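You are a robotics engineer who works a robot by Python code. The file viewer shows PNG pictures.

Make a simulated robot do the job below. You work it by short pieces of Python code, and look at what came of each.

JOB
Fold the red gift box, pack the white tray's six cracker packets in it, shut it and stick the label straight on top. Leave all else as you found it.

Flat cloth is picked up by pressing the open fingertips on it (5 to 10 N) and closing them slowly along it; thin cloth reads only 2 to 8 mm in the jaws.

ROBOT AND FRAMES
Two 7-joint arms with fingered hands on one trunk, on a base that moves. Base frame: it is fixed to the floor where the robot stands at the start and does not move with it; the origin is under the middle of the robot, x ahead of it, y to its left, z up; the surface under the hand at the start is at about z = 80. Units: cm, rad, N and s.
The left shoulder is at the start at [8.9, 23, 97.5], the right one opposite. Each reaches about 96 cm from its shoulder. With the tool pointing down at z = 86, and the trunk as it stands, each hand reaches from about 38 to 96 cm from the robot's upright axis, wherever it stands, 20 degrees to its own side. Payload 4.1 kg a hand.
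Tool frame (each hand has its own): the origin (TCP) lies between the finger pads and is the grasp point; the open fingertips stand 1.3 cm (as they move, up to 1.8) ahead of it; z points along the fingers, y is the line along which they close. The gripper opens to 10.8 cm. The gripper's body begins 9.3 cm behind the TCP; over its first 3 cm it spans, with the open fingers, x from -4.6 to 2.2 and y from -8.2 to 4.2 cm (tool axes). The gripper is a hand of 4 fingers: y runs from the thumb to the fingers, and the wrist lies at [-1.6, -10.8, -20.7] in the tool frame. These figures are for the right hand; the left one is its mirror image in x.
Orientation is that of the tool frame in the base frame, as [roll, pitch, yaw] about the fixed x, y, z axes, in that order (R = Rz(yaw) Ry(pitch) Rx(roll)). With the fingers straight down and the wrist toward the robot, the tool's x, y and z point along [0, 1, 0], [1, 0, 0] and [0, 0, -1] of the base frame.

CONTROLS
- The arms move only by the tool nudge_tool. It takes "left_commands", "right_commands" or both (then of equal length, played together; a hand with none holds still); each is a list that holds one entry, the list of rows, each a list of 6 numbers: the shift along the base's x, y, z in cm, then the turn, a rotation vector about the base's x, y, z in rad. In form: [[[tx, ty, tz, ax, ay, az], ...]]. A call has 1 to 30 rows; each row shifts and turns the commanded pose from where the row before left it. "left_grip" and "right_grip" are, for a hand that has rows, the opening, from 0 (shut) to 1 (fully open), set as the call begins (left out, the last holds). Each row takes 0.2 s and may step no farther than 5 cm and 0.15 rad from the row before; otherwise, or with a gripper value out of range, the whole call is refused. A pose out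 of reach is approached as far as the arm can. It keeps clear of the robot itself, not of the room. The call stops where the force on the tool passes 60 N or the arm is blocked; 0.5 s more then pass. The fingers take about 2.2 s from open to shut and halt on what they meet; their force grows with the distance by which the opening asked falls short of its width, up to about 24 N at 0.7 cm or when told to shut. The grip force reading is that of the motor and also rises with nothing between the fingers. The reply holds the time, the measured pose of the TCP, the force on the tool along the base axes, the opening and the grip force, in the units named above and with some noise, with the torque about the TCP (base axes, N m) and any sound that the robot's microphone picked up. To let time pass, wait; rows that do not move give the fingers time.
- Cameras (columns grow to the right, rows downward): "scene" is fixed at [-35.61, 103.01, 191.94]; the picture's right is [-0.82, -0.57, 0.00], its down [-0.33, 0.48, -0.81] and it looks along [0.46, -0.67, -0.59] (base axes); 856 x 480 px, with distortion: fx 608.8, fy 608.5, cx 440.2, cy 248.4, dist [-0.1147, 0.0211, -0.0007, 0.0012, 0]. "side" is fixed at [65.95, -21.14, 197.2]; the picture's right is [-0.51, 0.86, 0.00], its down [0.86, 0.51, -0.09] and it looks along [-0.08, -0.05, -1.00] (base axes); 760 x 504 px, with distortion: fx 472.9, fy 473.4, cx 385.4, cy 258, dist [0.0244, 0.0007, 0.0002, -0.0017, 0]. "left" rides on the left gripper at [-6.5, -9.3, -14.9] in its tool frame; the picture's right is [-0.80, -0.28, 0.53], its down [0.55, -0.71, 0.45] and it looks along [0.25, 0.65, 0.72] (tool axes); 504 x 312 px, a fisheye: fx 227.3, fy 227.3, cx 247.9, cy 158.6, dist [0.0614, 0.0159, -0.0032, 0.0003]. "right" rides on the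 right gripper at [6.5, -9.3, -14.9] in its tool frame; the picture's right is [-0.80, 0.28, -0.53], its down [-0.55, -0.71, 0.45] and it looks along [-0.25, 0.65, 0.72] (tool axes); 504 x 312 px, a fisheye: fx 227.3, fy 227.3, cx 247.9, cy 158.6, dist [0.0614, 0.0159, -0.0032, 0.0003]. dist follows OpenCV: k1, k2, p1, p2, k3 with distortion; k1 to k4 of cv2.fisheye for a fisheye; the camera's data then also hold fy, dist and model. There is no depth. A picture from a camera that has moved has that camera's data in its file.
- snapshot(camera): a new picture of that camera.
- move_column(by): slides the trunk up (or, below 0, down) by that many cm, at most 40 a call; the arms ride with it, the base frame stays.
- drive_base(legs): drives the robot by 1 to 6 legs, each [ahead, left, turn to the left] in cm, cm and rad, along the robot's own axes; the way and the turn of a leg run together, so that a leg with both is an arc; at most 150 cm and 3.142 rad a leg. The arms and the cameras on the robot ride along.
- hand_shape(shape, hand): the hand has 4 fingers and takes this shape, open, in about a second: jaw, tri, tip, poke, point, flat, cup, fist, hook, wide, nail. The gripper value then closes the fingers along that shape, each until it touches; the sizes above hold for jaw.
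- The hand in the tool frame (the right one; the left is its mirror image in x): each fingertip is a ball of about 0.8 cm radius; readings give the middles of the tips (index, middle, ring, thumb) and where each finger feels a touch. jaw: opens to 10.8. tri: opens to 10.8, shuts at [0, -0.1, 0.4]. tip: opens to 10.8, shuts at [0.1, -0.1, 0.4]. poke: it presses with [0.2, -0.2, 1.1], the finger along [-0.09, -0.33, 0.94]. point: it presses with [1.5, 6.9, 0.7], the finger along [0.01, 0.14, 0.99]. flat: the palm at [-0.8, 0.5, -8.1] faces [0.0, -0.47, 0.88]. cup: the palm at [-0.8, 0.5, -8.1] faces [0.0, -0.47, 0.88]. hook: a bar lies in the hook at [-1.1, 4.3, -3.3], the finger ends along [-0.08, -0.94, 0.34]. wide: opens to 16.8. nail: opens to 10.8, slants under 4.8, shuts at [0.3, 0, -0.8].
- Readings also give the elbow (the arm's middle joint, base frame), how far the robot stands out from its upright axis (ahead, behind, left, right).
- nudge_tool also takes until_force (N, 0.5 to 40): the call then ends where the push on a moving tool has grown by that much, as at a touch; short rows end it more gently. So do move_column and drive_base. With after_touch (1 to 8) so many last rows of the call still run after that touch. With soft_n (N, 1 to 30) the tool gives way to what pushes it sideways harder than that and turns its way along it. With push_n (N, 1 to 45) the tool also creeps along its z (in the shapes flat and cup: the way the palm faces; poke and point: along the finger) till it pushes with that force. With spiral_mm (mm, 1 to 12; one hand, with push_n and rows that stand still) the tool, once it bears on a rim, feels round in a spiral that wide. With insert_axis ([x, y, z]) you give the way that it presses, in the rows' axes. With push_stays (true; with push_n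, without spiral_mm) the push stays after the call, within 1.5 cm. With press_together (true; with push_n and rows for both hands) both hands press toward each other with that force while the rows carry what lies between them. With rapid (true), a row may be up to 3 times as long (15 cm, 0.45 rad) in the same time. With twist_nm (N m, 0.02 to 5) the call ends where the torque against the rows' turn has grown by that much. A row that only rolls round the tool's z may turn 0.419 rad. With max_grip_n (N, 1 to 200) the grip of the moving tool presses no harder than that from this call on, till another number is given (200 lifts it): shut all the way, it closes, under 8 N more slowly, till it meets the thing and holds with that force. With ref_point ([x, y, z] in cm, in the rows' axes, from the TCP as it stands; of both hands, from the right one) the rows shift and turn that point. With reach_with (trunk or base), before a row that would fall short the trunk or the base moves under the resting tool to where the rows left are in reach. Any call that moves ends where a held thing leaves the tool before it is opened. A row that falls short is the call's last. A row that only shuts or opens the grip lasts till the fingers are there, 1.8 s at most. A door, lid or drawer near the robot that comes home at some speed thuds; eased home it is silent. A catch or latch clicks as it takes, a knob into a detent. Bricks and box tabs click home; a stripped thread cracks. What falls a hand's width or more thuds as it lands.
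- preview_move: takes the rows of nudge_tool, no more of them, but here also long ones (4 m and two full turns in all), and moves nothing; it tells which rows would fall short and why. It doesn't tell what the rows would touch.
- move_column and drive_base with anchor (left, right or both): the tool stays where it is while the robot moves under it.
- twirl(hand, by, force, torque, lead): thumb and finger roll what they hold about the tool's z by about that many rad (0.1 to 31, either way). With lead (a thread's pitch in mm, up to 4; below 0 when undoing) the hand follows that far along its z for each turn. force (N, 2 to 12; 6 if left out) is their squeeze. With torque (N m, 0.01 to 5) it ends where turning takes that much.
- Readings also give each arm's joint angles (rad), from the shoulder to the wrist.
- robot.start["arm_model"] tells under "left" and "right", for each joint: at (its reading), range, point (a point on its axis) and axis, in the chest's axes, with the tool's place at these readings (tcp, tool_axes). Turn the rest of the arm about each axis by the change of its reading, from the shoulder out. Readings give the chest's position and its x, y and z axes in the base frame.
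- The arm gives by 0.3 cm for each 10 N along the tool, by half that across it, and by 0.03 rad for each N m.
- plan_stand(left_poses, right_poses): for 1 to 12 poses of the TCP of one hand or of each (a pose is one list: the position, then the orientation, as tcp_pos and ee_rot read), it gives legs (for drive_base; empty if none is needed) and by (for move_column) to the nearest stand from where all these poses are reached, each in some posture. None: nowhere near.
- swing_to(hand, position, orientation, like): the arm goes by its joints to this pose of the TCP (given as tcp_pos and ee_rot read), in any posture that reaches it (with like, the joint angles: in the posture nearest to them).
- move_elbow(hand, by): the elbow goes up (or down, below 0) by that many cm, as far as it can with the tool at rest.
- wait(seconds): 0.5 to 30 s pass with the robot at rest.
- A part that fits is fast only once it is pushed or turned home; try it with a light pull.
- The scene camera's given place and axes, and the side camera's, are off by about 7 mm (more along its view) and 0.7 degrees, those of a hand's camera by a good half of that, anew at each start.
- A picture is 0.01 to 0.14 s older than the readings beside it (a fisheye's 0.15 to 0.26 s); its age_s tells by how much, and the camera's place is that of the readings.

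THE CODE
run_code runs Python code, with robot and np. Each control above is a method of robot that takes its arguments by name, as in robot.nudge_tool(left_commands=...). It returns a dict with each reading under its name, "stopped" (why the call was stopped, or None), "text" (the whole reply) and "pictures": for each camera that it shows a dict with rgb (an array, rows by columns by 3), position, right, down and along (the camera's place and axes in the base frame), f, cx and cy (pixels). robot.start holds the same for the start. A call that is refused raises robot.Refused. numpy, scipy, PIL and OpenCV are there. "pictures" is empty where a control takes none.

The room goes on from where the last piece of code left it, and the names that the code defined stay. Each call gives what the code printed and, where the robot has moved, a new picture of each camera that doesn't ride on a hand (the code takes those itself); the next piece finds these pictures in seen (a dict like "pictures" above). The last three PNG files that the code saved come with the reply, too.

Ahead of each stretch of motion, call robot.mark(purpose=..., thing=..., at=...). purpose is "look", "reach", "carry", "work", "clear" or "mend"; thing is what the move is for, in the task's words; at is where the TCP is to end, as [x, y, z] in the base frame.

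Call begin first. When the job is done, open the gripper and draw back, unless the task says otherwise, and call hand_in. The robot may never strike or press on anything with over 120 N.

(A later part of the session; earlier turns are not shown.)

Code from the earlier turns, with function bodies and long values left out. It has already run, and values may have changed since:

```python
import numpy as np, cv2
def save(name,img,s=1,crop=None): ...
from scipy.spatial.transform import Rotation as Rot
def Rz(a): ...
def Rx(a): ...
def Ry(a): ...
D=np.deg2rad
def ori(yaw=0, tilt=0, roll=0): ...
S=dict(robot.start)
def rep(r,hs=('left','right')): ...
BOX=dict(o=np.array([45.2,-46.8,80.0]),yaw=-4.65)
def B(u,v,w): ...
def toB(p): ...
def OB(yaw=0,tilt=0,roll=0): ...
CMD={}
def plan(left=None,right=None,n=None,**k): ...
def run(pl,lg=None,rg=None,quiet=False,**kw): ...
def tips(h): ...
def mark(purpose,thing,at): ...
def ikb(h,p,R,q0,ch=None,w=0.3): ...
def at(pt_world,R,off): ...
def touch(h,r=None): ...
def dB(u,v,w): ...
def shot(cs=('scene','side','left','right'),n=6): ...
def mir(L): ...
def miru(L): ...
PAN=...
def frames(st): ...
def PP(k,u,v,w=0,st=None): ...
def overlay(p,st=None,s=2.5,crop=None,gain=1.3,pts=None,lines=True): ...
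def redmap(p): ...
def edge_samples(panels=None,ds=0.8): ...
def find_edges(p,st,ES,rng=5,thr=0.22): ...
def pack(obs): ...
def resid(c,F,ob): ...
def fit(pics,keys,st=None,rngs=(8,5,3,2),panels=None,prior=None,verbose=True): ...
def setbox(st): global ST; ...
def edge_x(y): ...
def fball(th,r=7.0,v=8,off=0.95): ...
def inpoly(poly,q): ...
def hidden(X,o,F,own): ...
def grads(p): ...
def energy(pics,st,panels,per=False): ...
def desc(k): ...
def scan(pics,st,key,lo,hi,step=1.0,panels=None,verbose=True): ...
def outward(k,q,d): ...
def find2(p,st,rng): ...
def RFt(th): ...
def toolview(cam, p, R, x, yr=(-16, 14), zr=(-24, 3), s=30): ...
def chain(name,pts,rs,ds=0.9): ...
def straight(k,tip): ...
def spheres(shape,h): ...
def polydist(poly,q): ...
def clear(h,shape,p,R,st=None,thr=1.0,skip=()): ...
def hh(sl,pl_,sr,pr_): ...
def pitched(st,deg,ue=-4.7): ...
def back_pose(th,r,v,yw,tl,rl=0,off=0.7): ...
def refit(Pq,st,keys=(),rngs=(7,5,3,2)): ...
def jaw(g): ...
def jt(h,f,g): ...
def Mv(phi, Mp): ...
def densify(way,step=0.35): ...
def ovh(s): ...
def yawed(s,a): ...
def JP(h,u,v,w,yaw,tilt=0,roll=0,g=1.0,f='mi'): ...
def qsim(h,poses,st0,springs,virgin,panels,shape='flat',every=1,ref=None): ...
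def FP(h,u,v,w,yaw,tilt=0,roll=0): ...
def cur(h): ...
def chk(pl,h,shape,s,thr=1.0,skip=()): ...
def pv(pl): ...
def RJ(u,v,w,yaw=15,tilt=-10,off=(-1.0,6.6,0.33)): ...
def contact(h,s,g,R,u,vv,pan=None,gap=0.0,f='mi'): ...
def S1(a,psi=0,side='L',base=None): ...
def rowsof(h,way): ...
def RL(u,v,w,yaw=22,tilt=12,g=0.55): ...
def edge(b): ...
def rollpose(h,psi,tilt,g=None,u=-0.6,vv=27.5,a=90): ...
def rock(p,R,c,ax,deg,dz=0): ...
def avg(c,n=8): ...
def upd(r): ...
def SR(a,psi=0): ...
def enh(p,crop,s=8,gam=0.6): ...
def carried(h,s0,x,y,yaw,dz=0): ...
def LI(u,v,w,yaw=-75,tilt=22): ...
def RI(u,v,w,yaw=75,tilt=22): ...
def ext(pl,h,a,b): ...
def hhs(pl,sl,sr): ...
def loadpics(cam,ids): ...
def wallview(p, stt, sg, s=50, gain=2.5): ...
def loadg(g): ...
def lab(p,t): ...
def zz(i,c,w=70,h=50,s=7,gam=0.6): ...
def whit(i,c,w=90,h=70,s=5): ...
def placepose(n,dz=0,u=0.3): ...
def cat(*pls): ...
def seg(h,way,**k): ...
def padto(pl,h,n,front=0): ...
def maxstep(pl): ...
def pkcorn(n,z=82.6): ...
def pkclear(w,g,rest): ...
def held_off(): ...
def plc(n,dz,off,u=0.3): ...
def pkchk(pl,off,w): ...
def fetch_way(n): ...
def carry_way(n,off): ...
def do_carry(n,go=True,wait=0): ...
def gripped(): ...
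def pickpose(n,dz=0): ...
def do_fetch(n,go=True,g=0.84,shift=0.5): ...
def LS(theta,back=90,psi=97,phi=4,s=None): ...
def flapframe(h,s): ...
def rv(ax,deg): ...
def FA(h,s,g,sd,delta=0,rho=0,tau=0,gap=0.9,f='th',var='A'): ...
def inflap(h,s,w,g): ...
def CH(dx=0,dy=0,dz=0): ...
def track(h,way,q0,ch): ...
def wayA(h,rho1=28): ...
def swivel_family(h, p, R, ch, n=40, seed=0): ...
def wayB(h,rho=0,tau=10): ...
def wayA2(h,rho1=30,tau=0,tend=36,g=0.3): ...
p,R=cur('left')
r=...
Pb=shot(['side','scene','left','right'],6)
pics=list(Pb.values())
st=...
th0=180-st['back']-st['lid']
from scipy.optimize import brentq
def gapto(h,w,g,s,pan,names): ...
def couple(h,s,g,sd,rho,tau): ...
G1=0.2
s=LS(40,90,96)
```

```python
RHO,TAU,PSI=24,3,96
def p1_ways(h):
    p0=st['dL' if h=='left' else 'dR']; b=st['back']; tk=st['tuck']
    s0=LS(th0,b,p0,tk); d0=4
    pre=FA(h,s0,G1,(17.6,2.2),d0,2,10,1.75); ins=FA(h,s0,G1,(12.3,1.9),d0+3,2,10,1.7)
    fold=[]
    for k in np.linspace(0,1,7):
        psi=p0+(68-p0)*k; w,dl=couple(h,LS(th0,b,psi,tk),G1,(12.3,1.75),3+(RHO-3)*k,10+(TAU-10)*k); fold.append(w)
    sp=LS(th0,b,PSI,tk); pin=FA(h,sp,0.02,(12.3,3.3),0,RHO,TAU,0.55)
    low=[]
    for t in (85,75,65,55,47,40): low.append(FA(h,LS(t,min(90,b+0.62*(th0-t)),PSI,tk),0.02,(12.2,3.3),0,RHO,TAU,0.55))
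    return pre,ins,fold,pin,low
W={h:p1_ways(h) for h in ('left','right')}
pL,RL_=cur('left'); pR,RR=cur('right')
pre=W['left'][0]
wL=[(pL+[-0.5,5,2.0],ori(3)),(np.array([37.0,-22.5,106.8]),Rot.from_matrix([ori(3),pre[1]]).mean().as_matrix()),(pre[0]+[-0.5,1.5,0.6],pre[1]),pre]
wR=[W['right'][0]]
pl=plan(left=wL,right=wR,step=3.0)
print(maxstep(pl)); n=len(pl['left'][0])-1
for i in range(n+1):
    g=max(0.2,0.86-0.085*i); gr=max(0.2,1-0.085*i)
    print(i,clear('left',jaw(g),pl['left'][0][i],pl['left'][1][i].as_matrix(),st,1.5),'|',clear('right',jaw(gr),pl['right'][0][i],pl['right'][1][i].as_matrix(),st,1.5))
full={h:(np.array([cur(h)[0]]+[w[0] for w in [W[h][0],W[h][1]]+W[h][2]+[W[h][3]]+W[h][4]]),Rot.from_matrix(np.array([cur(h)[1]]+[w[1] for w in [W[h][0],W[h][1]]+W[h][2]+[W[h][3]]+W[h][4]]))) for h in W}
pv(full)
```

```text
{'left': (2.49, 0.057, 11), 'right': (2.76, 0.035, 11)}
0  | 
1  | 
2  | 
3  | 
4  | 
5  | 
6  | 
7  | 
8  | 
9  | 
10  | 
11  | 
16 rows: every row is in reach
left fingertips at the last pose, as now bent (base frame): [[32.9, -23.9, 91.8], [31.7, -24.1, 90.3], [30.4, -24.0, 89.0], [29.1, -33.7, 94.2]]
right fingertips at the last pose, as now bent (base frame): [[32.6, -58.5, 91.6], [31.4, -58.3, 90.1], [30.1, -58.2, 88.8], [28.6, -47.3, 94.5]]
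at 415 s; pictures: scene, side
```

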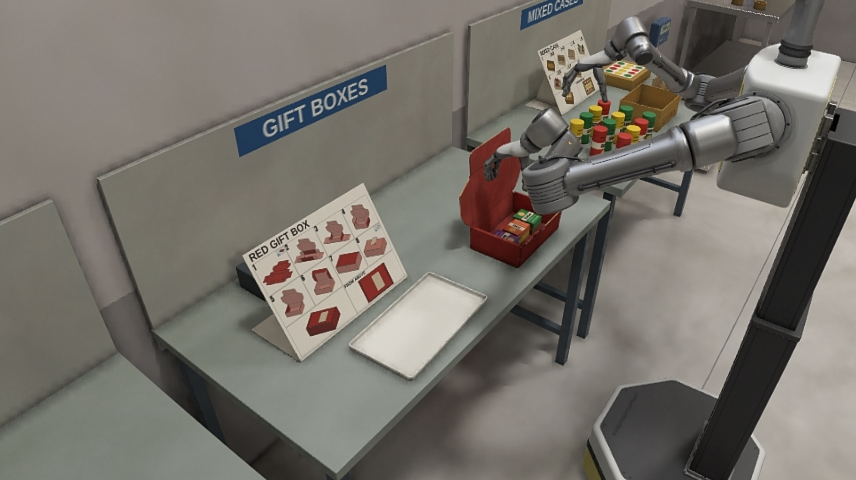

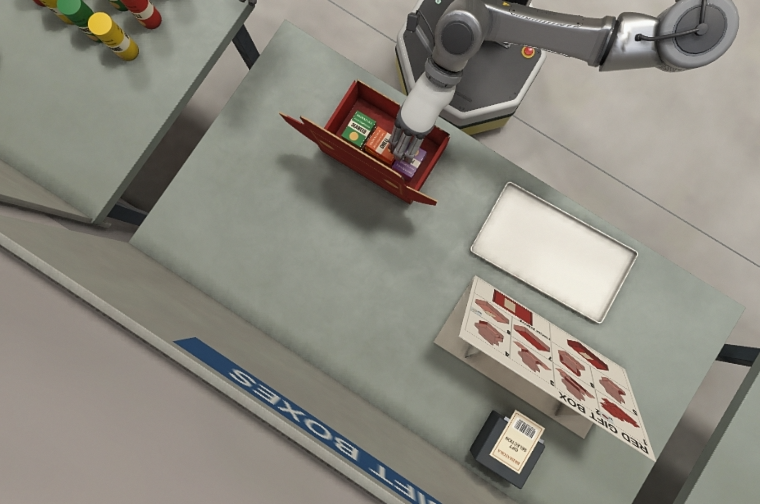

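```python
def LP(s,pan,a,v,n):
    R,t=frames(s)[pan]; return t+R@[(16.2 if pan=='lid' else 32.75)+a,v,n]
def VR(s,g,a=6.0,v=8.0,yaw=0,roll=0,pf=0.0,pt=0.0):
    # right hand: middle tip on the lid a cm behind the crease, thumb tip on the tuck
    mi,th=jt('right','mi',g),jt('right','th',g); P_=LP(s,'lid',16.55-a,v,-0.87+pf); Rt,tt=frames(s)['tuck']
    def f(tl):
        w=at(P_,OB(yaw,tl,roll),mi); q=(w[0]+w[1]@th-tt)@Rt; return q[2]+0.93-pt
    th_=180-s['back']-s['lid']; tl=brentq(f,-th_-25,-th_+s['tuck']*0.9+8); w=at(P_,OB(yaw,tl,roll),mi)
    return w,tl,((w[0]+w[1]@th-tt)@Rt)[0]-32.75
G2=0.72
for phi in (6,30,50,70,85,105):
    s=LS(40,90,90,phi); w,tl,t=VR(s,G2); q,e,m,el=ikb('right',w[0],w[1],[0.9,0.5,-1.2,1.3,0.5,-1.5,1.5]); print(phi,round(tl,1),round(t,2),toB(w[0]).round(1),q.round(2),round(e,2),round(m,2),clear('right',jaw(G2),w[0],w[1],s,0.8))
def dmin(h,w,g,s,pans,skipn=()):
    nm,Pn_,rs=spheres(jaw(g),h); X=w[0]+Pn_@w[1].T; F=frames(s); best=(9,)
    keep=np.array([n not in skipn for n in nm])
    for k in pans:
        Rk,t=F[k]; q=(X-t)@Rk; d=np.hypot(polydist(PAN[k][3],q[:,:2]),q[:,2])-rs-0.09; d=np.where(keep,d,9); i=d.argmin()
        if d[i]<best[0]: best=(round(float(d[i]),2),nm[i],k)
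    return best
s6,s40,s70=[LS(40,90,90,f) for f in (6,40,70)]
wr=[VR(s,G2)[0] for s in (s6,s70)]
res=[]
for g in (0.5,0.7):
  for yaw in (-20,-35,-50,-65,-80):
    for pitch in (0,10,20,30):
      for roll in (-30,-15,0,15,30):
        R=Rz(D(BOX['yaw']+yaw))@Ry(-D(pitch))@Rx(D(roll))@np.array([[0,0,1],[0,1,0],[-1,0,0.]])
        w=at(LP(s6,'lid',15.7,9.0,0.95),R,jt('left','th',g))
        c=[dmin('left',w,g,s70,['tuck'],('thT',)),dmin('left',w,g,s70,['dL']),dmin('left',w,g,s70,['lid'],('thT','th2')),dmin('left',w,g,s70,['front','oL','sL'])]
        nm,Pn_,rs=spheres(jaw(g),'left'); X=w[0]+Pn_@w[1].T; tb=(np.hypot(np.maximum(edge_x(X[:,1])-X[:,0],0),np.maximum(X[:,2]-80,0))-rs).min()
        hv=min(hh(jaw(g),w,jaw(G2),x)[2] for x in wr)
        res.append((min(c[0][0],c[1][0],c[2][0]+0.3,c[3][0]-0.7,tb-1.5,hv-0.5),g,yaw,pitch,roll,c,round(tb,1),hv,w))
res.sort(key=lambda r:-r[0])
for r_ in res[:12]:
    q,e,m,el=ikb('left',r_[8][0],r_[8][1],[0.2,0.05,-0.5,1.7,-0.5,-1.0,2.4]); print(round(r_[0],2),r_[1:8],q.round(2),round(e,2),round(m,2))
print([n for n in spheres(jaw(0.5),'left')[0] if n.startswith('th')])
```

```text
6 -37.3 3.21 [-2.6  9.  18.5] [ 1.34  0.1  -1.48  0.95  1.44 -1.27  1.13] 0.0 0.5 thT-tuck -0.0, ixT-lid -0.0, miT-lid -0.0, riT-lid 0.4
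30 -29.1 3.11 [-3.  9. 18.] [ 1.31  0.18 -1.52  1.18  1.24 -1.22  1.34] 0.0 0.58 thT-tuck -0.0, ixT-lid -0.0, miT-lid -0.0, riT-lid 0.4
50 -21.4 3.34 [-3.3  9.  17.4] [ 1.26  0.22 -1.53  1.32  1.02 -1.23  1.49] 0.0 0.62 thT-tuck -0.0, ixT-lid -0.0, miT-lid -0.0, riT-lid 0.4
70 -11.5 3.99 [-3.6  9.  16.7] [ 1.17  0.24 -1.51  1.43  0.72 -1.28  1.62] 0.0 0.64 thT-tuck -0.0, ixT-lid -0.0, miT-lid -0.0, riT-lid 0.3
85 -1.4 4.92 [-3.8  9.  15.9] [ 1.02  0.22 -1.46  1.47  0.39 -1.36  1.64] 0.0 0.62 thT-tuck -0.0, ixT-lid -0.0, miT-lid -0.0, riT-lid 0.3
105 17.5 6.89 [-3.7  9.  14.3] [ 0.66  0.09 -1.24  1.37 -0.31 -1.31  1.51] 0.0 0.49 thT-tuck -0.0, ixT-lid -0.0, miT-lid -0.0, riT-lid 0.2
0.21 (0.5, -50, 30, 15, [(0.21, 'th2', 'tuck'), (1.36, 'th1', 'dL'), (1.86, 'riT', 'lid'), (1.79, 'palm0', 'oL')], np.float64(1.8), 1.0) [ 0.32  0.23 -0.86  0.97  0.95  1.21  1.21] 0.0 0.63
0.15 (0.7, -50, 30, 15, [(0.21, 'th2', 'tuck'), (1.03, 'th1', 'dL'), (2.26, 'th1', 'lid'), (2.2, 'palm0', 'oL')], np.float64(1.7), 1.3) [ 0.33  0.24 -0.85  0.97  0.95  1.2   1.22] 0.0 0.64
0.09 (0.5, -20, 30, 30, [(0.09, 'th0', 'tuck'), (2.16, 'thT', 'dL'), (2.68, 'th1', 'lid'), (2.33, 'palm0', 'front')], np.float64(1.8), 0.6) [ 0.27  0.34 -1.01  1.33 -1.57 -1.44  3.  ] 13.79 0.0
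0.08 (0.7, -50, 30, 0, [(0.08, 'th1', 'tuck'), (1.08, 'th1', 'dL'), (2.16, 'riT', 'lid'), (1.97, 'palm0', 'oL')], np.float64(3.2), 1.2) [ 0.28  0.27 -0.8   1.11  0.98  0.98  1.36] 0.0 0.67
0.03 (0.7, -65, 20, 15, [(0.03, 'th1', 'tuck'), (0.52, 'th1', 'dL'), (1.68, 'th1', 'lid'), (4.71, 'palm0', 'oL')], np.float64(3.0), 1.6) [ 0.36  0.39 -0.95  1.08  0.86  0.99  1.34] 0.0 0.8
0.01 (0.7, -35, 30, 30, [(0.14, 'th0', 'tuck'), (1.67, 'th1', 'dL'), (2.52, 'th1', 'lid'), (2.31, 'palm0', 'front')], np.float64(1.5), 0.9) [ 0.11  0.33 -0.71  1.52 -1.57 -0.94  3.  ] 15.5 0.0
-0.04 (0.5, -35, 30, 15, [(-0.04, 'th0', 'tuck'), (2.01, 'th1', 'dL'), (2.31, 'riT', 'lid'), (1.69, 'palm0', 'front')], np.float64(2.9), 0.6) [ 0.28  0.15 -0.79  1.02  1.04  1.29  0.95] 0.0 0.55
-0.05 (0.7, -65, 30, 0, [(0.24, 'th2', 'tuck'), (0.3, 'th1', 'dL'), (1.7, 'ri1', 'lid'), (2.74, 'palm0', 'oL')], np.float64(1.5), 1.2) [ 0.41  0.36 -1.04  0.98  0.96  1.05  1.63] 0.0 0.76
-0.05 (0.7, -65, 20, 30, [(0.19, 'th1', 'tuck'), (0.41, 'th1', 'dL'), (1.76, 'th1', 'lid'), (4.95, 'wrist0', 'oL')], np.float64(1.5), 1.7) [ 0.39  0.32 -0.91  0.91  0.73  1.19  1.24] 0.0 0.72
-0.05 (0.5, -65, 20, 15, [(-0.05, 'th1', 'tuck'), (0.8, 'th1', 'dL'), (1.9, 'th1', 'lid'), (4.14, 'palm0', 'oL')], np.float64(3.1), 0.7) [ 0.32  0.36 -0.88  1.07  0.77  0.96  1.37] 0.0 0.76
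-0.06 (0.7, -35, 30, 15, [(-0.06, 'th1', 'tuck'), (1.73, 'th1', 'dL'), (2.47, 'th1', 'lid'), (2.07, 'palm0', 'oL')], np.float64(2.9), 0.7) [ 0.28  0.17 -0.78  1.04  1.04  1.27  0.95] 0.0 0.57
-0.06 (0.7, -50, 30, -15, [(-0.06, 'th1', 'tuck'), (0.09, 'riT', 'dL'), (0.09, 'riT', 'lid'), (1.57, 'palm0', 'oL')], np.float64(4.5), 1.2) [ 0.28  0.35 -0.86  1.23  1.14  0.82  1.45] 0.0 0.75
['th0', 'th0', 'th0', 'th0', 'th0', 'th1', 'th1', 'th1', 'th1', 'th2', 'th2', 'thT']
at 415 s; pictures: none, as the robot has not moved
```

```python
def UP(phi): return dict(st,tuck=phi)
def brace(g,pitch,delta,yawin,sv):
    R_,t=frames(st)['lid']; es,ev,n=R_[:,0],R_[:,1],R_[:,2]
    y=-n; z=-es; R=np.c_[np.cross(y,z),y,z]
    R=rv(np.cross(es,ev),90-pitch)@R
    R=rv(np.cross(R[:,0],n),delta)@R
    R=rv(np.cross(ev,n),yawin)@R
    return at(LP(st,'lid',sv[0],sv[1],0.93),R,jt('left','th',g))
def inlid(h,w,g,s=None):
    R_,t=frames(s or st)['lid']; return {f:np.round((w[0]+w[1]@jt(h,f,g)-t)@R_-[16.2,0,0],2).tolist() for f in ('ix','mi','ri','th')}
res=[]
for g in (0.2,0.3,0.4):
  for pitch in (20,30,40,50):
    for yawin in (-10,0,10,20):
      for sv in ((15.0,9.0),(15.3,10.0),(14.5,9.0)):
        try: dl=brentq(lambda d: inlid('left',brace(g,pitch,d,yawin,sv),g)['ri'][2]+0.87,-10,75)
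        except Exception: continue
        w=brace(g,pitch,dl,yawin,sv); I=inlid('left',w,g)
        c=[min(dmin('left',w,g,UP(f),['tuck']) for f in (6,40,75)),dmin('left',w,g,st,['dL'],('riT','ri2')),dmin('left',w,g,st,['lid'],('thT','th2','riT','ri2'))]
        res.append((min(c[0][0],c[1][0]+0.2,c[2][0]+0.4),g,pitch,yawin,sv,round(dl),I['ri'],c,w))
res.sort(key=lambda r:-r[0])
for r_ in res[:14]:
    q,e,m,el=ikb('left',r_[8][0],r_[8][1],S['left_joint angles']); print(round(r_[0],2),r_[1:8],q.round(2),round(e,2),round(m,2))
```

```text
-0.42 (0.2, 20, 0, (14.5, 9.0), 32, [10.51, 10.72, -0.87], [(-0.42, 'th1', 'tuck'), (0.03, 'palm0', 'dL'), (0.85, 'th1', 'lid')]) [ 0.74  0.5  -0.61  1.18  1.33 -0.81  1.21] 0.0 0.9
-0.43 (0.2, 20, 0, (15.3, 10.0), 32, [11.31, 11.72, -0.87], [(-0.43, 'th2', 'tuck'), (0.82, 'th2', 'dL'), (0.88, 'th1', 'lid')]) [ 0.74  0.52 -0.59  1.19  1.33 -0.83  1.2 ] 0.0 0.92
-0.46 (0.2, 20, 20, (15.3, 10.0), 22, [11.65, 12.35, -0.87], [(-0.46, 'th1', 'tuck'), (0.06, 'ri0', 'dL'), (0.96, 'miT', 'lid')]) [ 0.51  0.37 -0.42  1.43  0.64 -0.75  1.6 ] 0.0 0.77
-0.47 (0.2, 20, 10, (15.3, 10.0), 27, [11.45, 12.01, -0.87], [(-0.47, 'th1', 'tuck'), (0.42, 'palmT', 'dL'), (0.98, 'miT', 'lid')]) [ 0.63  0.49 -0.55  1.34  1.01 -0.75  1.46] 0.0 0.89
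-0.49 (0.2, 20, -10, (14.5, 9.0), 35, [10.41, 10.46, -0.87], [(-0.49, 'th1', 'tuck'), (0.57, 'th1', 'dL'), (0.4, 'th1', 'lid')]) [ 0.85  0.43 -0.53  0.92  1.49 -1.01  0.91] 0.0 0.83
-0.54 (0.2, 20, 10, (14.5, 9.0), 27, [10.65, 11.01, -0.87], [(-0.29, 'th1', 'tuck'), (-0.74, 'palm0', 'dL'), (0.98, 'miT', 'lid')]) [ 0.63  0.47 -0.56  1.33  0.99 -0.73  1.47] 0.0 0.87
-0.55 (0.2, 20, -10, (15.3, 10.0), 35, [11.21, 11.46, -0.87], [(-0.55, 'th2', 'tuck'), (0.53, 'th2', 'dL'), (0.46, 'th1', 'lid')]) [ 0.85  0.45 -0.52  0.94  1.5  -1.02  0.92] 0.0 0.85
-0.56 (0.4, 20, 10, (15.3, 10.0), 46, [9.69, 12.66, -0.87], [(-0.56, 'th1', 'tuck'), (0.21, 'palmT', 'dL'), (0.93, 'th1', 'lid')]) [ 0.7   0.49 -0.58  1.27  1.06 -0.94  1.71] 0.0 0.89
-0.58 (0.3, 20, 0, (15.3, 10.0), 42, [10.46, 12.03, -0.87], [(-0.58, 'th2', 'tuck'), (0.72, 'palm0', 'dL'), (0.7, 'th1', 'lid')]) [ 0.79  0.53 -0.65  1.14  1.35 -0.9   1.37] 0.0 0.93
-0.58 (0.3, 20, 10, (15.3, 10.0), 38, [10.59, 12.33, -0.87], [(-0.58, 'th1', 'tuck'), (0.19, 'palmT', 'dL'), (1.11, 'th1', 'lid')]) [ 0.66  0.49 -0.55  1.31  1.02 -0.87  1.61] 0.0 0.89
-0.61 (0.3, 20, 10, (14.5, 9.0), 38, [9.79, 11.33, -0.87], [(-0.55, 'th1', 'tuck'), (-0.81, 'palm0', 'dL'), (1.08, 'th1', 'lid')]) [ 0.66  0.46 -0.56  1.29  1.   -0.85  1.62] 0.0 0.87
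-0.62 (0.3, 20, 20, (14.5, 9.0), 33, [9.99, 11.69, -0.87], [(-0.54, 'th1', 'tuck'), (-0.82, 'ri0', 'dL'), (1.24, 'miT', 'lid')]) [ 0.55  0.34 -0.42  1.39  0.65 -0.88  1.74] 0.0 0.74
-0.63 (0.3, 20, 0, (14.5, 9.0), 42, [9.66, 11.03, -0.87], [(-0.63, 'th1', 'tuck'), (-0.15, 'palm0', 'dL'), (0.64, 'th1', 'lid')]) [ 0.79  0.51 -0.66  1.13  1.34 -0.89  1.38] 0.0 0.91
-0.65 (0.3, 20, 20, (15.3, 10.0), 33, [10.79, 12.69, -0.87], [(-0.65, 'th1', 'tuck'), (-0.3, 'ri0', 'dL'), (1.24, 'miT', 'lid')]) [ 0.55  0.36 -0.4   1.41  0.67 -0.89  1.73] 0.0 0.76
at 415 s; pictures: none, as the robot has not moved
```

```python
def wayA3(h,rho1,tau,tend,phi,sd=(12.0,3.6)):
    p0=st['dL' if h=='left' else 'dR']; W=[];SS=[]
    for k in np.linspace(0,1,6):
        s=LS(th0,st['back'],p0+(66-p0)*k,phi); W.append(couple(h,s,0.2,(12.6,2.0),3+(rho1-3)*k,15+(tau-15)*k)[0]); SS.append((s,0.2))
    for k in np.linspace(0,1,9):
        t=th0+(tend-th0)*k; s=LS(t,min(90,st['back']+0.62*(th0-t)),96,phi); W.append(FA(h,s,0.02,sd,0,rho1,tau)); SS.append((s,0.02))
    return W,SS
for tau,phi in ((15,42),(25,50),(35,58),(42,58)):
    W_,SS=wayA3('right',26,tau,42,phi)
    print('tau',tau,'phi',phi,'tuck',min(dmin('right',w,g,s,['tuck']) for w,(s,g) in zip(W_,SS)),'walls',dmin('right',W_[-1],0.02,SS[-1][0],['oR','sR','front']))
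    for dx,dz in ((0,0),(0,-8),(0,-16),(0,-24),(-6,-12),(6,-12)):
        T=track('right',W_,S['right_joint angles'],CH(dx,0,dz)); print('   ',dx,dz,'err',max(t[1] for t in T),[float(t[2]) for t in T],T[6][0],T[-1][0])
```

```text
tau 15 phi 42 tuck (0.29, 'th0', 'tuck') walls (1.5, 'ri2', 'sR')
    0 0 err 0.01 [0.74, 0.65, 0.59, 0.53, 0.48, 0.38, 0.16, 0.2, 0.26, 0.36, 0.37, 0.37, 0.36, 0.34, 0.23] [ 0.82  0.12 -0.52  1.18  0.29 -1.84  2.42] [ 0.01 -0.09 -0.43  1.46 -0.96 -0.82  2.77]
    0 -8 err 0.01 [0.71, 0.64, 0.59, 0.55, 0.37, 0.2, 0.05, 0.11, 0.09, 0.18, 0.29, 0.35, 0.36, 0.37, 0.35] [ 1.3   0.59 -1.37  1.46  1.24 -1.55  2.95] [ 0.05 -0.05 -0.51  1.7  -0.81 -1.05  2.6 ]
    0 -16 err 0.01 [0.69, 0.64, 0.61, 0.53, 0.35, 0.17, 0.02, 0.0, 0.0, 0.0, 0.12, 0.24, 0.33, 0.36, 0.37] [ 1.63  0.67 -1.67  1.53  1.57 -1.39  2.99] [ 0.14 -0.03 -0.54  1.89 -0.71 -1.28  2.46]
    0 -24 err 16.86 [0.65, 0.64, 0.61, 0.57, 0.4, 0.22, 0.08, 0.0, 0.0, 0.0, 0.0, 0.0, 0.0, 0.0, 0.0] [ 1.86  0.7  -1.81  1.53  1.79 -1.35  2.92] [ 2.32  0.41 -2.57  1.88  2.07 -0.47  3.  ]
    -6 -12 err 0.02 [0.77, 0.7, 0.65, 0.61, 0.57, 0.39, 0.22, 0.14, 0.1, 0.19, 0.28, 0.36, 0.37, 0.37, 0.36] [ 1.49  0.51 -1.53  1.16  1.45 -1.44  2.78] [ 0.23 -0.04 -0.46  1.64 -0.7  -1.13  2.55]
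    6 -12 err 0.43 [0.63, 0.58, 0.55, 0.37, 0.19, 0.01, 0.0, 0.0, 0.0, 0.0, 0.14, 0.28, 0.33, 0.36, 0.37] [ 1.07  0.59 -0.99  1.74  1.05 -1.92  3.  ] [-0.06 -0.03 -0.6   1.94 -0.82 -1.18  2.52]
tau 25 phi 50 tuck (0.46, 'th0', 'tuck') walls (1.14, 'ri1', 'oR')
    0 0 err 0.38 [0.74, 0.65, 0.56, 0.45, 0.31, 0.3, 0.25, 0.3, 0.33, 0.34, 0.34, 0.34, 0.29, 0.12, 0.0] [ 0.7  -0.07 -0.27  1.21 -0.16 -1.76  2.33] [-0.06 -0.39 -0.03  1.35 -1.53 -0.39  3.  ]
    0 -8 err 0.01 [0.71, 0.64, 0.57, 0.5, 0.36, 0.21, 0.1, 0.14, 0.21, 0.31, 0.33, 0.34, 0.34, 0.31, 0.14] [ 0.78 -0.15 -0.11  1.3  -0.3  -1.91  2.18] [ 0.   -0.09 -0.46  1.6  -1.06 -0.87  2.86]
    0 -16 err 0.01 [0.69, 0.64, 0.6, 0.45, 0.24, 0.06, 0.0, 0.0, 0.0, 0.14, 0.25, 0.31, 0.33, 0.34, 0.33] [ 1.14  0.54 -0.98  1.61  0.92 -1.89  3.  ] [ 0.07 -0.06 -0.53  1.81 -0.91 -1.09  2.67]
    0 -24 err 1.57 [0.65, 0.65, 0.61, 0.46, 0.24, 0.02, 0.0, 0.0, 0.0, 0.0, 0.0, 0.21, 0.29, 0.33, 0.35] [ 1.25  0.57 -0.91  1.64  1.02 -2.    3.  ] [ 0.19 -0.06 -0.55  1.97 -0.81 -1.31  2.52]
    -6 -12 err 0.01 [0.77, 0.7, 0.64, 0.59, 0.46, 0.34, 0.17, 0.18, 0.22, 0.3, 0.33, 0.34, 0.35, 0.34, 0.22] [ 1.   -0.12 -0.02  1.04 -0.27 -1.83  2.18] [ 0.18 -0.09 -0.42  1.55 -0.93 -0.94  2.78]
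    6 -12 err 0.89 [0.63, 0.58, 0.52, 0.32, 0.14, 0.0, 0.0, 0.0, 0.0, 0.0, 0.28, 0.31, 0.34, 0.35, 0.24] [ 0.92  0.5  -0.87  1.81  0.74 -2.01  3.  ] [-0.12 -0.06 -0.57  1.84 -1.04 -0.98  2.76]
tau 35 phi 58 tuck (0.6, 'th0', 'tuck') walls (0.65, 'ri1', 'oR')
    0 0 err 3.43 [0.74, 0.64, 0.53, 0.42, 0.4, 0.4, 0.31, 0.31, 0.31, 0.31, 0.31, 0.19, 0.01, 0.0, 0.0] [ 0.62 -0.09 -0.31  1.28 -0.3  -1.67  2.44] [-0.07 -0.4  -0.02  1.38 -1.48 -0.35  3.  ]
    0 -8 err 1.04 [0.71, 0.63, 0.54, 0.41, 0.21, 0.23, 0.18, 0.24, 0.29, 0.3, 0.31, 0.32, 0.21, 0.03, 0.0] [ 0.7  -0.14 -0.21  1.39 -0.37 -1.83  2.32] [-0.1  -0.4  -0.12  1.51 -1.49 -0.45  3.  ]
    0 -16 err 0.01 [0.69, 0.64, 0.57, 0.41, 0.24, 0.1, 0.06, 0.1, 0.17, 0.26, 0.29, 0.31, 0.32, 0.23, 0.04] [ 0.82 -0.21 -0.07  1.44 -0.49 -1.95  2.17] [ 0.03 -0.09 -0.5   1.7  -1.15 -0.93  2.96]
    0 -24 err 1.94 [0.65, 0.65, 0.61, 0.37, 0.14, 0.0, 0.0, 0.0, 0.0, 0.0, 0.23, 0.27, 0.3, 0.32, 0.25] [ 1.14  0.53 -0.85  1.71  0.77 -2.01  3.  ] [ 0.13 -0.07 -0.55  1.88 -1.01 -1.13  2.75]
    -6 -12 err 0.08 [0.77, 0.7, 0.63, 0.51, 0.28, 0.28, 0.23, 0.27, 0.3, 0.31, 0.32, 0.32, 0.27, 0.11, 0.0] [ 0.9  -0.12 -0.12  1.16 -0.32 -1.77  2.32] [ 0.1  -0.35 -0.12  1.43 -1.41 -0.56  3.  ]
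    6 -12 err 1.21 [0.63, 0.57, 0.48, 0.32, 0.2, 0.0, 0.0, 0.0, 0.0, 0.26, 0.29, 0.31, 0.31, 0.14, 0.0] [ 0.81  0.44 -0.84  1.85  0.45 -2.01  3.  ] [-0.26 -0.31 -0.35  1.72 -1.44 -0.59  3.  ]
tau 42 phi 58 tuck (1.03, 'th0', 'tuck') walls (0.27, 'ri1', 'sR')
    0 0 err 5.56 [0.74, 0.64, 0.52, 0.46, 0.47, 0.39, 0.29, 0.29, 0.29, 0.27, 0.16, 0.0, 0.0, 0.0, 0.0] [ 0.57 -0.11 -0.33  1.3  -0.41 -1.59  2.53] [-0.08 -0.4  -0.01  1.4  -1.44 -0.32  3.  ]
    0 -8 err 3.21 [0.71, 0.63, 0.51, 0.3, 0.28, 0.31, 0.25, 0.27, 0.28, 0.29, 0.3, 0.18, 0.01, 0.0, 0.0] [ 0.64 -0.14 -0.26  1.42 -0.44 -1.76  2.41] [-0.1  -0.4  -0.12  1.53 -1.45 -0.43  3.  ]
    0 -16 err 0.86 [0.69, 0.64, 0.55, 0.41, 0.1, 0.16, 0.12, 0.17, 0.24, 0.27, 0.29, 0.3, 0.21, 0.03, 0.0] [ 0.76 -0.2  -0.15  1.48 -0.51 -1.89  2.28] [-0.09 -0.4  -0.21  1.64 -1.47 -0.54  3.  ]
    0 -24 err 2.11 [0.65, 0.65, 0.58, 0.33, 0.12, 0.0, 0.0, 0.0, 0.0, 0.21, 0.25, 0.28, 0.3, 0.23, 0.05] [ 1.06  0.48 -0.81  1.76  0.56 -2.01  3.  ] [ 0.1  -0.08 -0.54  1.81 -1.16 -1.04  2.95]
    -6 -12 err 2.19 [0.77, 0.7, 0.61, 0.44, 0.33, 0.35, 0.28, 0.28, 0.29, 0.3, 0.3, 0.23, 0.09, 0.0, 0.0] [ 0.84 -0.12 -0.18  1.21 -0.38 -1.72  2.41] [ 0.09 -0.4  -0.05  1.44 -1.45 -0.48  3.  ]
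    6 -12 err 2.16 [0.63, 0.56, 0.46, 0.3, 0.08, 0.14, 0.1, 0.18, 0.24, 0.27, 0.29, 0.28, 0.13, 0.0, 0.0] [ 0.56 -0.22 -0.26  1.67 -0.56 -1.91  2.28] [-0.29 -0.4  -0.27  1.73 -1.49 -0.46  3.  ]
at 415 s; pictures: none, as the robot has not moved
```

```python
def intuck(h,w,g,s):
    R_,t=frames(s)['tuck']; return {f:np.round((w[0]+w[1]@jt(h,f,g)-t)@R_-[32.75,0,0],2).tolist() for f in ('ix','mi','ri','th')}
def tk(s,g,beta,delta,lag,tv,gap=0.93):
    R_,t=frames(s)['tuck']; et,ev,n=R_[:,0],R_[:,1],R_[:,2]
    y=-n; z=np.cos(D(beta))*ev-np.sin(D(beta))*et; R=np.c_[np.cross(y,z),y,z]
    ax=np.cross(et,n)
    R=rv(z*np.sign(z@ax),delta)@R; R=rv(ax,lag)@R
    return at(LP(s,'tuck',tv[0],tv[1],gap),R,jt('right','th',g))
def tkc(s,g,beta,lag,tv):
    f=lambda d: max(v[2] for k,v in intuck('right',tk(s,g,beta,d,lag,tv),g,s).items() if k!='th')+0.87
    dl=brentq(f,0,85); return tk(s,g,beta,dl,lag,tv),dl
def TS(th,phi):
    b=min(90,st['back']+0.68*(th0-th)); return dict(st,back=b,lid=180-th-b,tuck=phi)
SS=[TS(th0,6),TS(82,30),TS(80,55),TS(80,78)]
res=[]
for g in (0.2,0.3,0.4):
  for beta in (25,35,45,55):
    for lag in (-15,0,15):
      for tv in ((1.2,-9.0),(1.6,-9.8),(1.2,-7.5)):
        try: L=[tkc(s,g,beta,lag,tv) for s in SS]
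        except Exception as e: continue
        I=intuck('right',L[0][0],g,SS[0]); lev=I['ix'][0]-I['th'][0]
        c=[min(dmin('right',w[0],g,s,['tuck'],('thT','th2','ixT','ix2','miT')) for w,s in zip(L,SS)),min(dmin('right',w[0],g,s,['dR']) for w,s in zip(L,SS)),min(dmin('right',w[0],g,s,['lid'],('thT',)) for w,s in zip(L,SS))]
        nm,Pn_,rs=spheres(jaw(g),'right'); X=L[-1][0][0]+Pn_@L[-1][0][1].T; tb=(X[:,2]-80-rs).min()
        res.append((min(c[0][0]+0.5,c[1][0],c[2][0]+0.3,lev-3,6.9-I['ix'][0],tb-3),g,beta,lag,tv,round(L[0][1]),I['ix'],c,round(tb,1),L))
res.sort(key=lambda r:-r[0])
for r_ in res[:10]:
    T=track('right',[x[0] for x in r_[9]],S['right_joint angles'],CH()); print(round(r_[0],2),r_[1:9],[(float(t[1]),float(t[2])) for t in T],T[0][0],T[-1][0])
```

```text
0.99 (0.3, 25, 0, (1.6, -9.8), 57, [5.74, -7.7, -0.87], [(0.59, 'ix1', 'tuck'), (0.99, 'th2', 'dR'), (0.89, 'th2', 'lid')], np.float64(11.3)) [(0.02, 0.43), (0.0, 0.57), (0.01, 0.36), (0.04, 0.13)] [ 0.95  0.21  0.39  0.47  1.66 -1.4  -1.24] [ 0.8   0.21  0.28  0.51  1.89 -1.88 -2.79]
0.96 (0.4, 45, 0, (1.6, -9.8), 62, [5.56, -5.63, -0.87], [(0.52, 'ix1', 'tuck'), (1.63, 'th2', 'dR'), (1.22, 'th2', 'lid')], np.float64(11.9)) [(0.0, 0.72), (0.0, 0.71), (0.0, 0.61), (0.01, 0.34)] [ 0.84  0.32 -0.13  0.92  1.72 -1.16 -1.  ] [ 0.42  0.13  0.15  1.23  1.93 -1.4  -2.66]
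0.94 (0.3, 25, -15, (1.6, -9.8), 70, [5.68, -7.58, -0.87], [(0.58, 'th1', 'tuck'), (0.94, 'th2', 'dR'), (0.87, 'th2', 'lid')], np.float64(13.1)) [(1.31, 0.33), (0.0, 0.52), (0.01, 0.39), (0.01, 0.25)] [ 1.01  0.22  0.46  0.37  1.56 -1.45 -1.22] [ 0.73  0.25  0.09  0.71  2.   -1.76 -2.64]
0.87 (0.3, 25, 15, (1.6, -9.8), 43, [5.85, -7.94, -0.87], [(0.37, 'ix1', 'tuck'), (0.99, 'th2', 'dR'), (0.88, 'th2', 'lid')], np.float64(9.6)) [(0.0, 0.59), (0.0, 0.76), (0.01, 0.4), (0.95, 0.05)] [ 0.91  0.47 -1.34  0.63  0.45  1.05  1.23] [ 0.98  0.28 -2.51  0.36  1.35  1.96 -0.38]
0.87 (0.4, 35, 0, (1.2, -9.0), 62, [5.82, -5.58, -0.87], [(0.37, 'th1', 'tuck'), (1.21, 'th1', 'dR'), (0.67, 'th2', 'lid')], np.float64(11.8)) [(0.0, 0.65), (0.0, 0.65), (0.0, 0.6), (0.01, 0.29)] [ 0.88  0.25  0.08  0.7   1.76 -1.28 -1.17] [ 0.56  0.18  0.14  0.99  1.98 -1.59 -2.72]
0.86 (0.4, 35, 0, (1.2, -7.5), 62, [5.82, -4.08, -0.87], [(0.36, 'th1', 'tuck'), (1.64, 'th1', 'dR'), (0.67, 'th2', 'lid')], np.float64(11.8)) [(0.0, 0.63), (0.0, 0.63), (0.0, 0.59), (0.01, 0.28)] [ 0.88  0.23  0.06  0.72  1.76 -1.25 -1.16] [ 0.56  0.16  0.13  1.    1.97 -1.57 -2.72]
0.86 (0.4, 45, 0, (1.2, -9.0), 62, [5.16, -4.83, -0.87], [(0.36, 'th1', 'tuck'), (1.58, 'th2', 'dR'), (0.83, 'th2', 'lid')], np.float64(11.9)) [(0.0, 0.71), (0.0, 0.7), (0.0, 0.6), (0.01, 0.33)] [ 0.84  0.3  -0.14  0.9   1.71 -1.15 -1.01] [ 0.44  0.12  0.14  1.22  1.92 -1.39 -2.67]
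0.86 (0.4, 45, 0, (1.2, -7.5), 62, [5.16, -3.33, -0.87], [(0.36, 'th1', 'tuck'), (2.28, 'th1', 'dR'), (0.83, 'th2', 'lid')], np.float64(11.9)) [(0.0, 0.69), (0.0, 0.69), (0.0, 0.59), (0.01, 0.32)] [ 0.85  0.29 -0.16  0.91  1.71 -1.13 -1.  ] [ 0.44  0.11  0.12  1.22  1.92 -1.36 -2.68]
0.85 (0.4, 35, 15, (1.2, -9.0), 50, [6.03, -5.88, -0.87], [(0.35, 'ix1', 'tuck'), (1.2, 'th1', 'dR'), (0.66, 'th2', 'lid')], np.float64(9.5)) [(0.0, 0.64), (0.0, 0.59), (0.0, 0.52), (0.01, 0.1)] [ 0.73  0.24  0.04  0.98  1.77 -1.11 -1.13] [ 0.65  0.15  0.27  0.75  1.98 -1.75 -2.91]
0.85 (0.4, 35, 15, (1.2, -7.5), 50, [6.03, -4.38, -0.87], [(0.35, 'ix1', 'tuck'), (1.65, 'th1', 'dR'), (0.66, 'th2', 'lid')], np.float64(9.5)) [(0.0, 0.63), (0.0, 0.58), (0.0, 0.53), (0.01, 0.09)] [ 0.73  0.23  0.01  0.99  1.77 -1.08 -1.13] [ 0.65  0.13  0.26  0.76  1.97 -1.73 -2.91]
at 415 s; pictures: none, as the robot has not moved
```

```python
GT,BT,TV=0.36,40,(1.5,-9.3)
SSf=[TS(th0,st['tuck']),TS(89,14),TS(84,23),TS(81,35),TS(80,48),TS(80,60),TS(80,72),TS(80,83)]
Lf=[tkc(s,GT,BT,0,TV) for s in SSf]; dl0=Lf[0][1]; print(dl0,intuck('right',Lf[0][0],GT,SSf[0]))
s0=SSf[0]
a3=tk(s0,GT,BT,dl0-14,0,(1.9,-9.5),1.55); a2=tk(s0,GT,BT,dl0-24,0,(3.2,-11.5),2.0); a1=tk(s0,GT,BT+8,dl0-36,0,(7.5,-17.0),2.6)
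hold=lambda w: at(B(-1.5,12.95,w),OB(-14,2),jt('left','mi',0.2))
print('thumb',toB(hold(9)[0]+hold(9)[1]@jt('left','th',0.2)))
hold=lambda w: at(B(-1.5,12.95,w),OB(14,2),jt('left','mi',0.2))
print('thumb',toB(hold(9)[0]+hold(9)[1]@jt('left','th',0.2)))
```

```text
60.118478714687186 {'ix': [5.47, -5.77, -0.87], 'mi': [4.75, -6.38, -2.51], 'ri': [4.32, -7.26, -4.07], 'th': [1.5, -9.3, 0.93]}
thumb [-5.42706072 12.96034939  9.01694154]
thumb [-4.97224755 11.11549464  9.01694154]
at 415 s; pictures: none, as the robot has not moved
```

```python
hold=lambda w: at(B(-1.5,12.95,w),OB(14,2),jt('left','ix',0.2))
print('thumb',toB(hold(9)[0]+hold(9)[1]@jt('left','th',0.2)))
pL,RL_=cur('left')
wL=[hold(14.0),hold(9.8)]
wR=[a1,a2,a3]
pl=plan(left=wL,right=wR,step=3.2); print(maxstep(pl)); n=len(pl['left'][0])-1
for i in range(n+1):
    g=max(0.2,0.86-0.085*i); gr=max(GT,1-0.085*i)
    print(i,clear('left',jaw(g),pl['left'][0][i],pl['left'][1][i].as_matrix(),st,1.2),'|',clear('right',jaw(gr),pl['right'][0][i],pl['right'][1][i].as_matrix(),st,1.2))
for (w,dl),s in zip(Lf,SSf): print(round(180-s['back']-s['lid']),round(s['tuck']),toB(w[0]).round(1),clear('right',jaw(GT),w[0],w[1],s,1.2),'| L',clear('left',jaw(0.2),*hold(9),s,2.0,skip=('sL','oL','iL','eFL','eBL')),hh(jaw(0.2),hold(9),jaw(GT),w))
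seq=wR+[x[0] for x in Lf]
pv(rowsof('right',seq))
T=track('right',seq,S['right_joint angles'],CH()); print([(t[0],float(t[2])) for t in T][::2])
```

```text
thumb [-5.43189915 12.95905652  9.01694154]
{'left': (1.53, 0.034, 13), 'right': (3.04, 0.119, 13)}
0  | 
1  | 
2  | 
3  | 
4  | 
5  | 
6  | 
7  | 
8  | 
9  | 
10  | ixT-tuck 1.0
11  | ixT-tuck 0.8, thT-tuck 0.9
12  | ixT-tuck 0.7, thT-tuck 0.7
13 thT-sL 0.9, thT-oL 0.9, ixT-sL 1.0, thT-iL 1.0, ixT-oL 1.0, ixT-iL 1.0 | ixT-tuck 0.6, thT-tuck 0.6
95 6 [11.4 -7.9 27.9] thT-tuck -0.0, ixT-tuck -0.0, thT-lid 0.8 | L  ('camT', 'thT', 23.0)
89 14 [ 8.2 -7.9 28. ] thT-tuck -0.0, ixT-tuck -0.0, thT-lid 0.8 | L  ('camT', 'ixT', 20.2)
84 23 [ 5.5 -7.9 27.6] thT-tuck -0.0, ixT-tuck -0.0, thT-lid 0.8 | L  ('camT', 'ixT', 17.4)
81 35 [ 3.6 -7.9 27. ] thT-tuck -0.0, ixT-tuck -0.0, thT-lid 0.8 | L  ('camT', 'ixT', 15.2)
80 48 [ 2.6 -7.9 26.4] thT-tuck -0.0, ixT-tuck -0.0, thT-lid 0.8 | L  ('camT', 'ix2', 13.8)
80 60 [ 2.2 -7.9 25.7] thT-tuck -0.0, ixT-tuck -0.0, thT-lid 0.8 | L  ('camT', 'ix1', 12.8)
80 72 [ 2.  -7.9 25. ] thT-tuck -0.0, ixT-tuck -0.0, thT-lid 0.8 | L  ('camT', 'ix1', 12.0)
80 83 [ 1.9 -7.9 24.3] thT-tuck -0.0, ixT-tuck -0.0, thT-lid 0.7 | L  ('camT', 'ix1', 11.5)
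11 rows: every row is in reach
right fingertips at the last pose, as now bent (base frame): [[31.1, -44.7, 106.5], [31.7, -45.3, 108.1], [32.1, -46.1, 109.8], [39.8, -52.3, 102.2]]
[(array([ 0.7 ,  0.63, -0.44,  1.47,  1.36, -0.81,  0.19]), 1.04), (array([ 0.73,  0.32, -0.15,  1.1 ,  1.65, -0.99, -0.66]), 0.73), (array([ 0.66,  0.3 , -0.07,  1.15,  1.78, -1.12, -1.17]), 0.7), (array([ 0.47,  0.25, -0.01,  1.35,  1.88, -1.15, -1.7 ]), 0.65), (array([ 0.45,  0.19,  0.09,  1.26,  1.95, -1.33, -2.27]), 0.59), (array([ 0.51,  0.14,  0.18,  1.05,  1.96, -1.55, -2.78]), 0.22)]
at 415 s; pictures: scene, side
```

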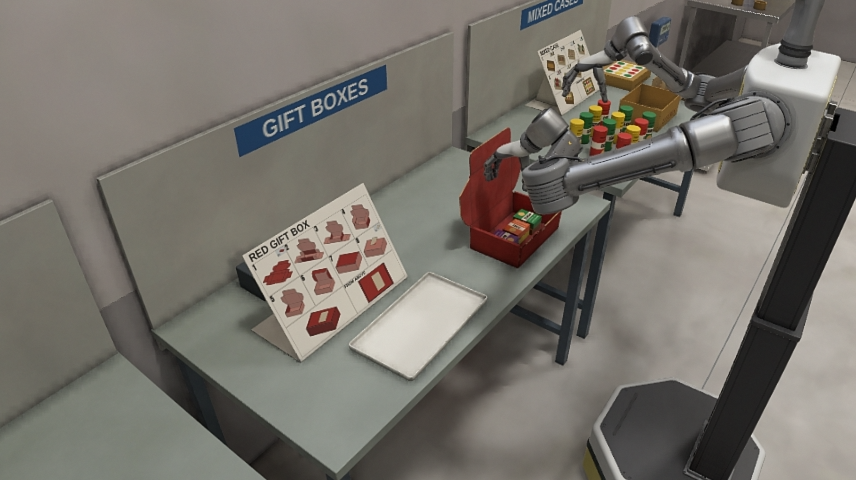

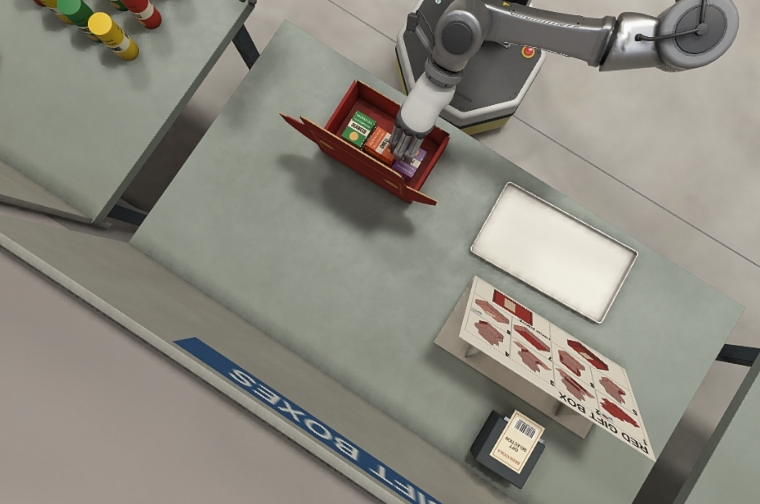

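```python
pl=plan(left=[hold(14.0),hold(9.7)],right=[a1,a2],step=3.2)
mark('reach','tuck flap of the red gift box',a2[0])
r=run(pl,lg=0.2,rg=GT)
Pc=shot(['side','scene','left','right'],5); pics=list(Pc.values())
st2=fit(pics,['x','y','yaw','back','lid','tuck'],st,panels=['oL','oR','front','back','dL','dR','tuck','lid'],rngs=(4,3,2))
save('c.png',np.vstack([overlay(Pc['left'],st,2,gain=1.1),overlay(Pc['right'],st,2,gain=1.1)]))
print([toB(t).round(2) for t in tips('left')],S['right_fingertips'],jaw(GT)['ix'][-1],jaw(GT)['th'][-1])
```

```text
t 417.5 stopped: None
  left [30.24, -27.41, 90.13] [3.108, 0.005, 1.798] F [-0.6, 0.6, 0.0] op 2.05 0.0 q [0.73, 0.656, -1.367, 1.693, 0.155, -1.269, 1.716]
  right [44.64, -51.46, 109.12] [2.508, -0.649, 2.415] F [0.5, 0.4, 0.5] op 3.81 0.0 q [0.663, 0.367, -0.182, 1.279, 1.499, -0.916, -0.326]
  | left joints allow a turn about the tool's z of: [6.283, -1.745] | right joints allow a turn about the tool's z of: [2.618, -0.524]
[94, 100, 61, 37] {'x': np.float64(33.69), 'y': np.float64(-40.85), 'yaw': np.float64(-0.89), 'back': np.float64(81.39), 'lid': np.float64(3.75), 'tuck': np.float64(5.25)} res 0.46
[array([-1.59, 13.03,  9.88]), array([-1.98, 14.85,  9.79]), array([-2.31, 16.54, 10.15]), array([-5.46, 13.13,  9.64])] [[0.94, 2.7, 0.42], [-1.01, 2.67, 0.39], [-2.8, 2.81, 0.05], [-0.25, -2.85, 0.3]] [0.9   2.726 0.4  ] [-0.188 -2.772  0.25 ]
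at 418 s; pictures: scene, side, c.png
```

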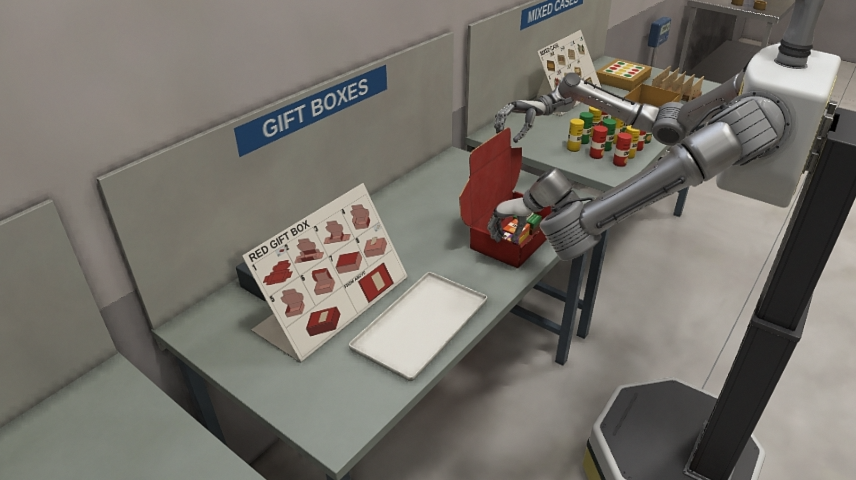

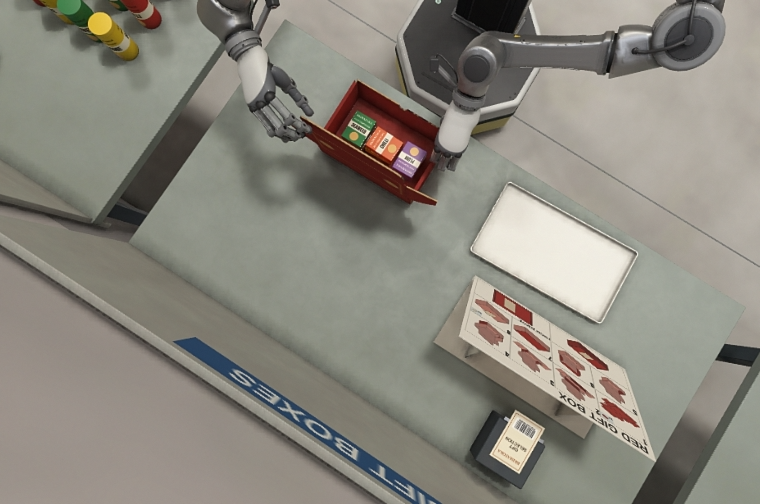

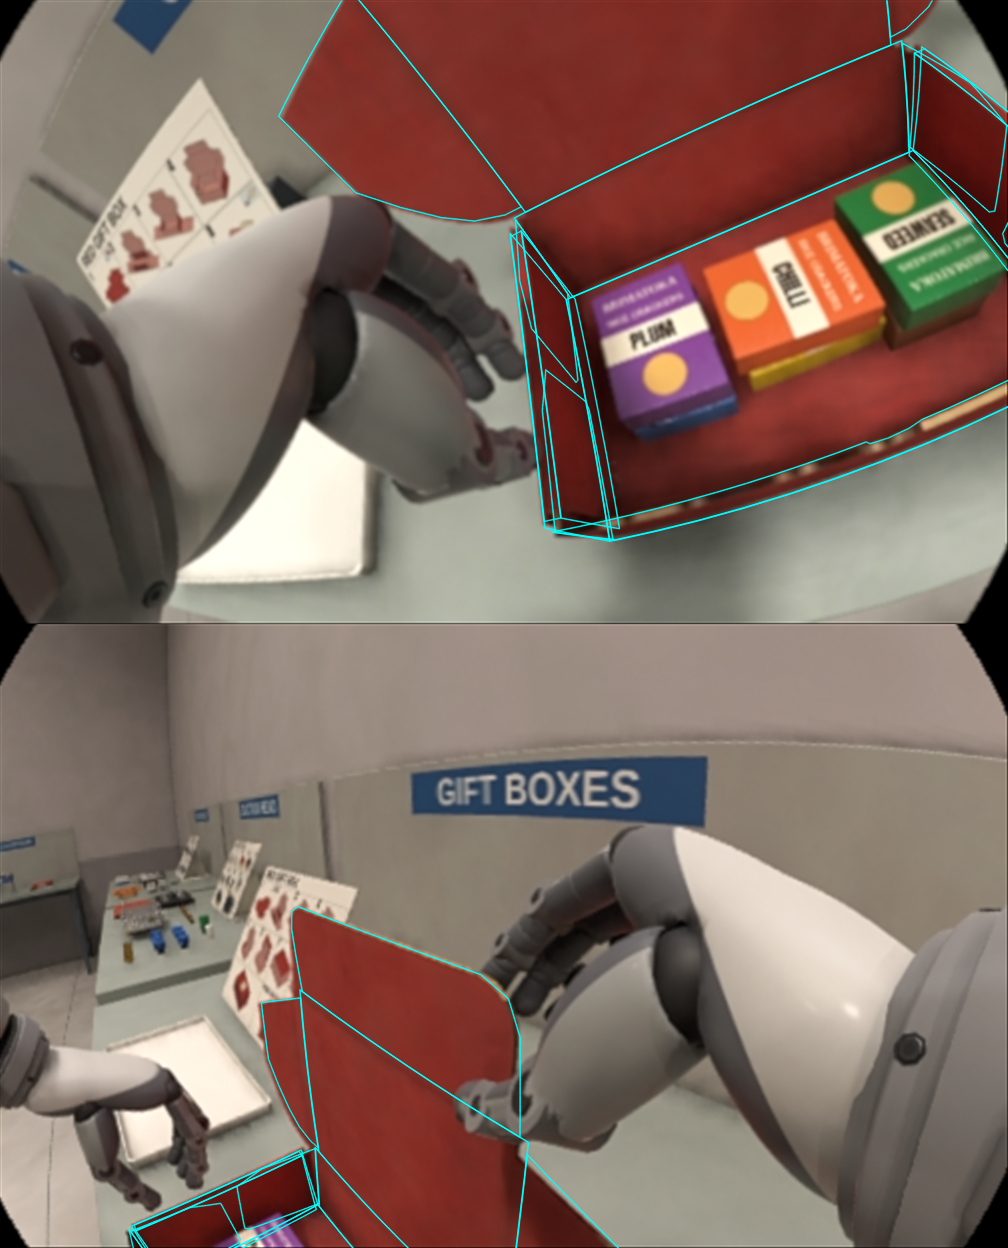

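```python
pl=plan(left=[hold(8.5)],right=[a3],n=4)
mark('work','red gift box: hold it by the left wall',hold(8.5)[0])
r=run(pl,quiet=True); print(r['stopped'],S['left_ft_force'],touch('left'),touch('right'),r.get('heard'))
if not r['stopped'] and S['left_ft_force'][2]>6:
    way=[x[0] for x in Lf[:5]]
    pl=plan(right=way,step=1.6,rstep=0.09); print(maxstep(pl))
    mark('work','red gift box: crease the tuck flap',Lf[-1][0][0])
    r=run(ext(pl,'right',0,2)); print(S['right_wrist_torque'],S['right_fingertips'],S['left_ft_force'])
Pc=shot(['side','scene','left','right'],4)
save('c.png',np.vstack([overlay(Pc['left'],SSf[4],2,gain=1.1),overlay(Pc['right'],SSf[4],2,gain=1.1)]))
save('b.png',overlay(Pc['scene'],SSf[4],5,(420,100,620,280),1.2))
```

```text
None [-1.6, 0.9, 13.4] [None, None, None, [-5.71, 12.49, 8.2]] None None
{'right': (1.51, 0.087, 16)}
t 423.4 stopped: None
  right [35.93, -48.72, 106.37] [1.984, 0.553, 2.737] F [0.1, 0.4, 0.3] op 3.66 0.7 q [0.442, 0.23, 0.016, 1.335, 1.946, -1.204, -2.002]
  | left_mean force: [-1.6, 0.67, 12.09] | left_touch: [-, -, -, [-0.29, -2.37, 1.29]] | right_mean force: [-0.64, 0.74, 0.98] | right_touch: [[1.31, 2.66, 0.38], -, -, [-0.8, -2.46, 0.36]] | right joints allow a turn about the tool's z of: [1.222, -6.283]
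[0.13, 0.29, -0.05] [[0.7, 2.88, 0.53], [-1.06, 2.7, 0.51], [-2.78, 2.69, 0.04], [-0.25, -2.85, 0.3]] [-2.1, 0.3, 11.4]
at 423 s; pictures: scene, side, c.png, b.png
```

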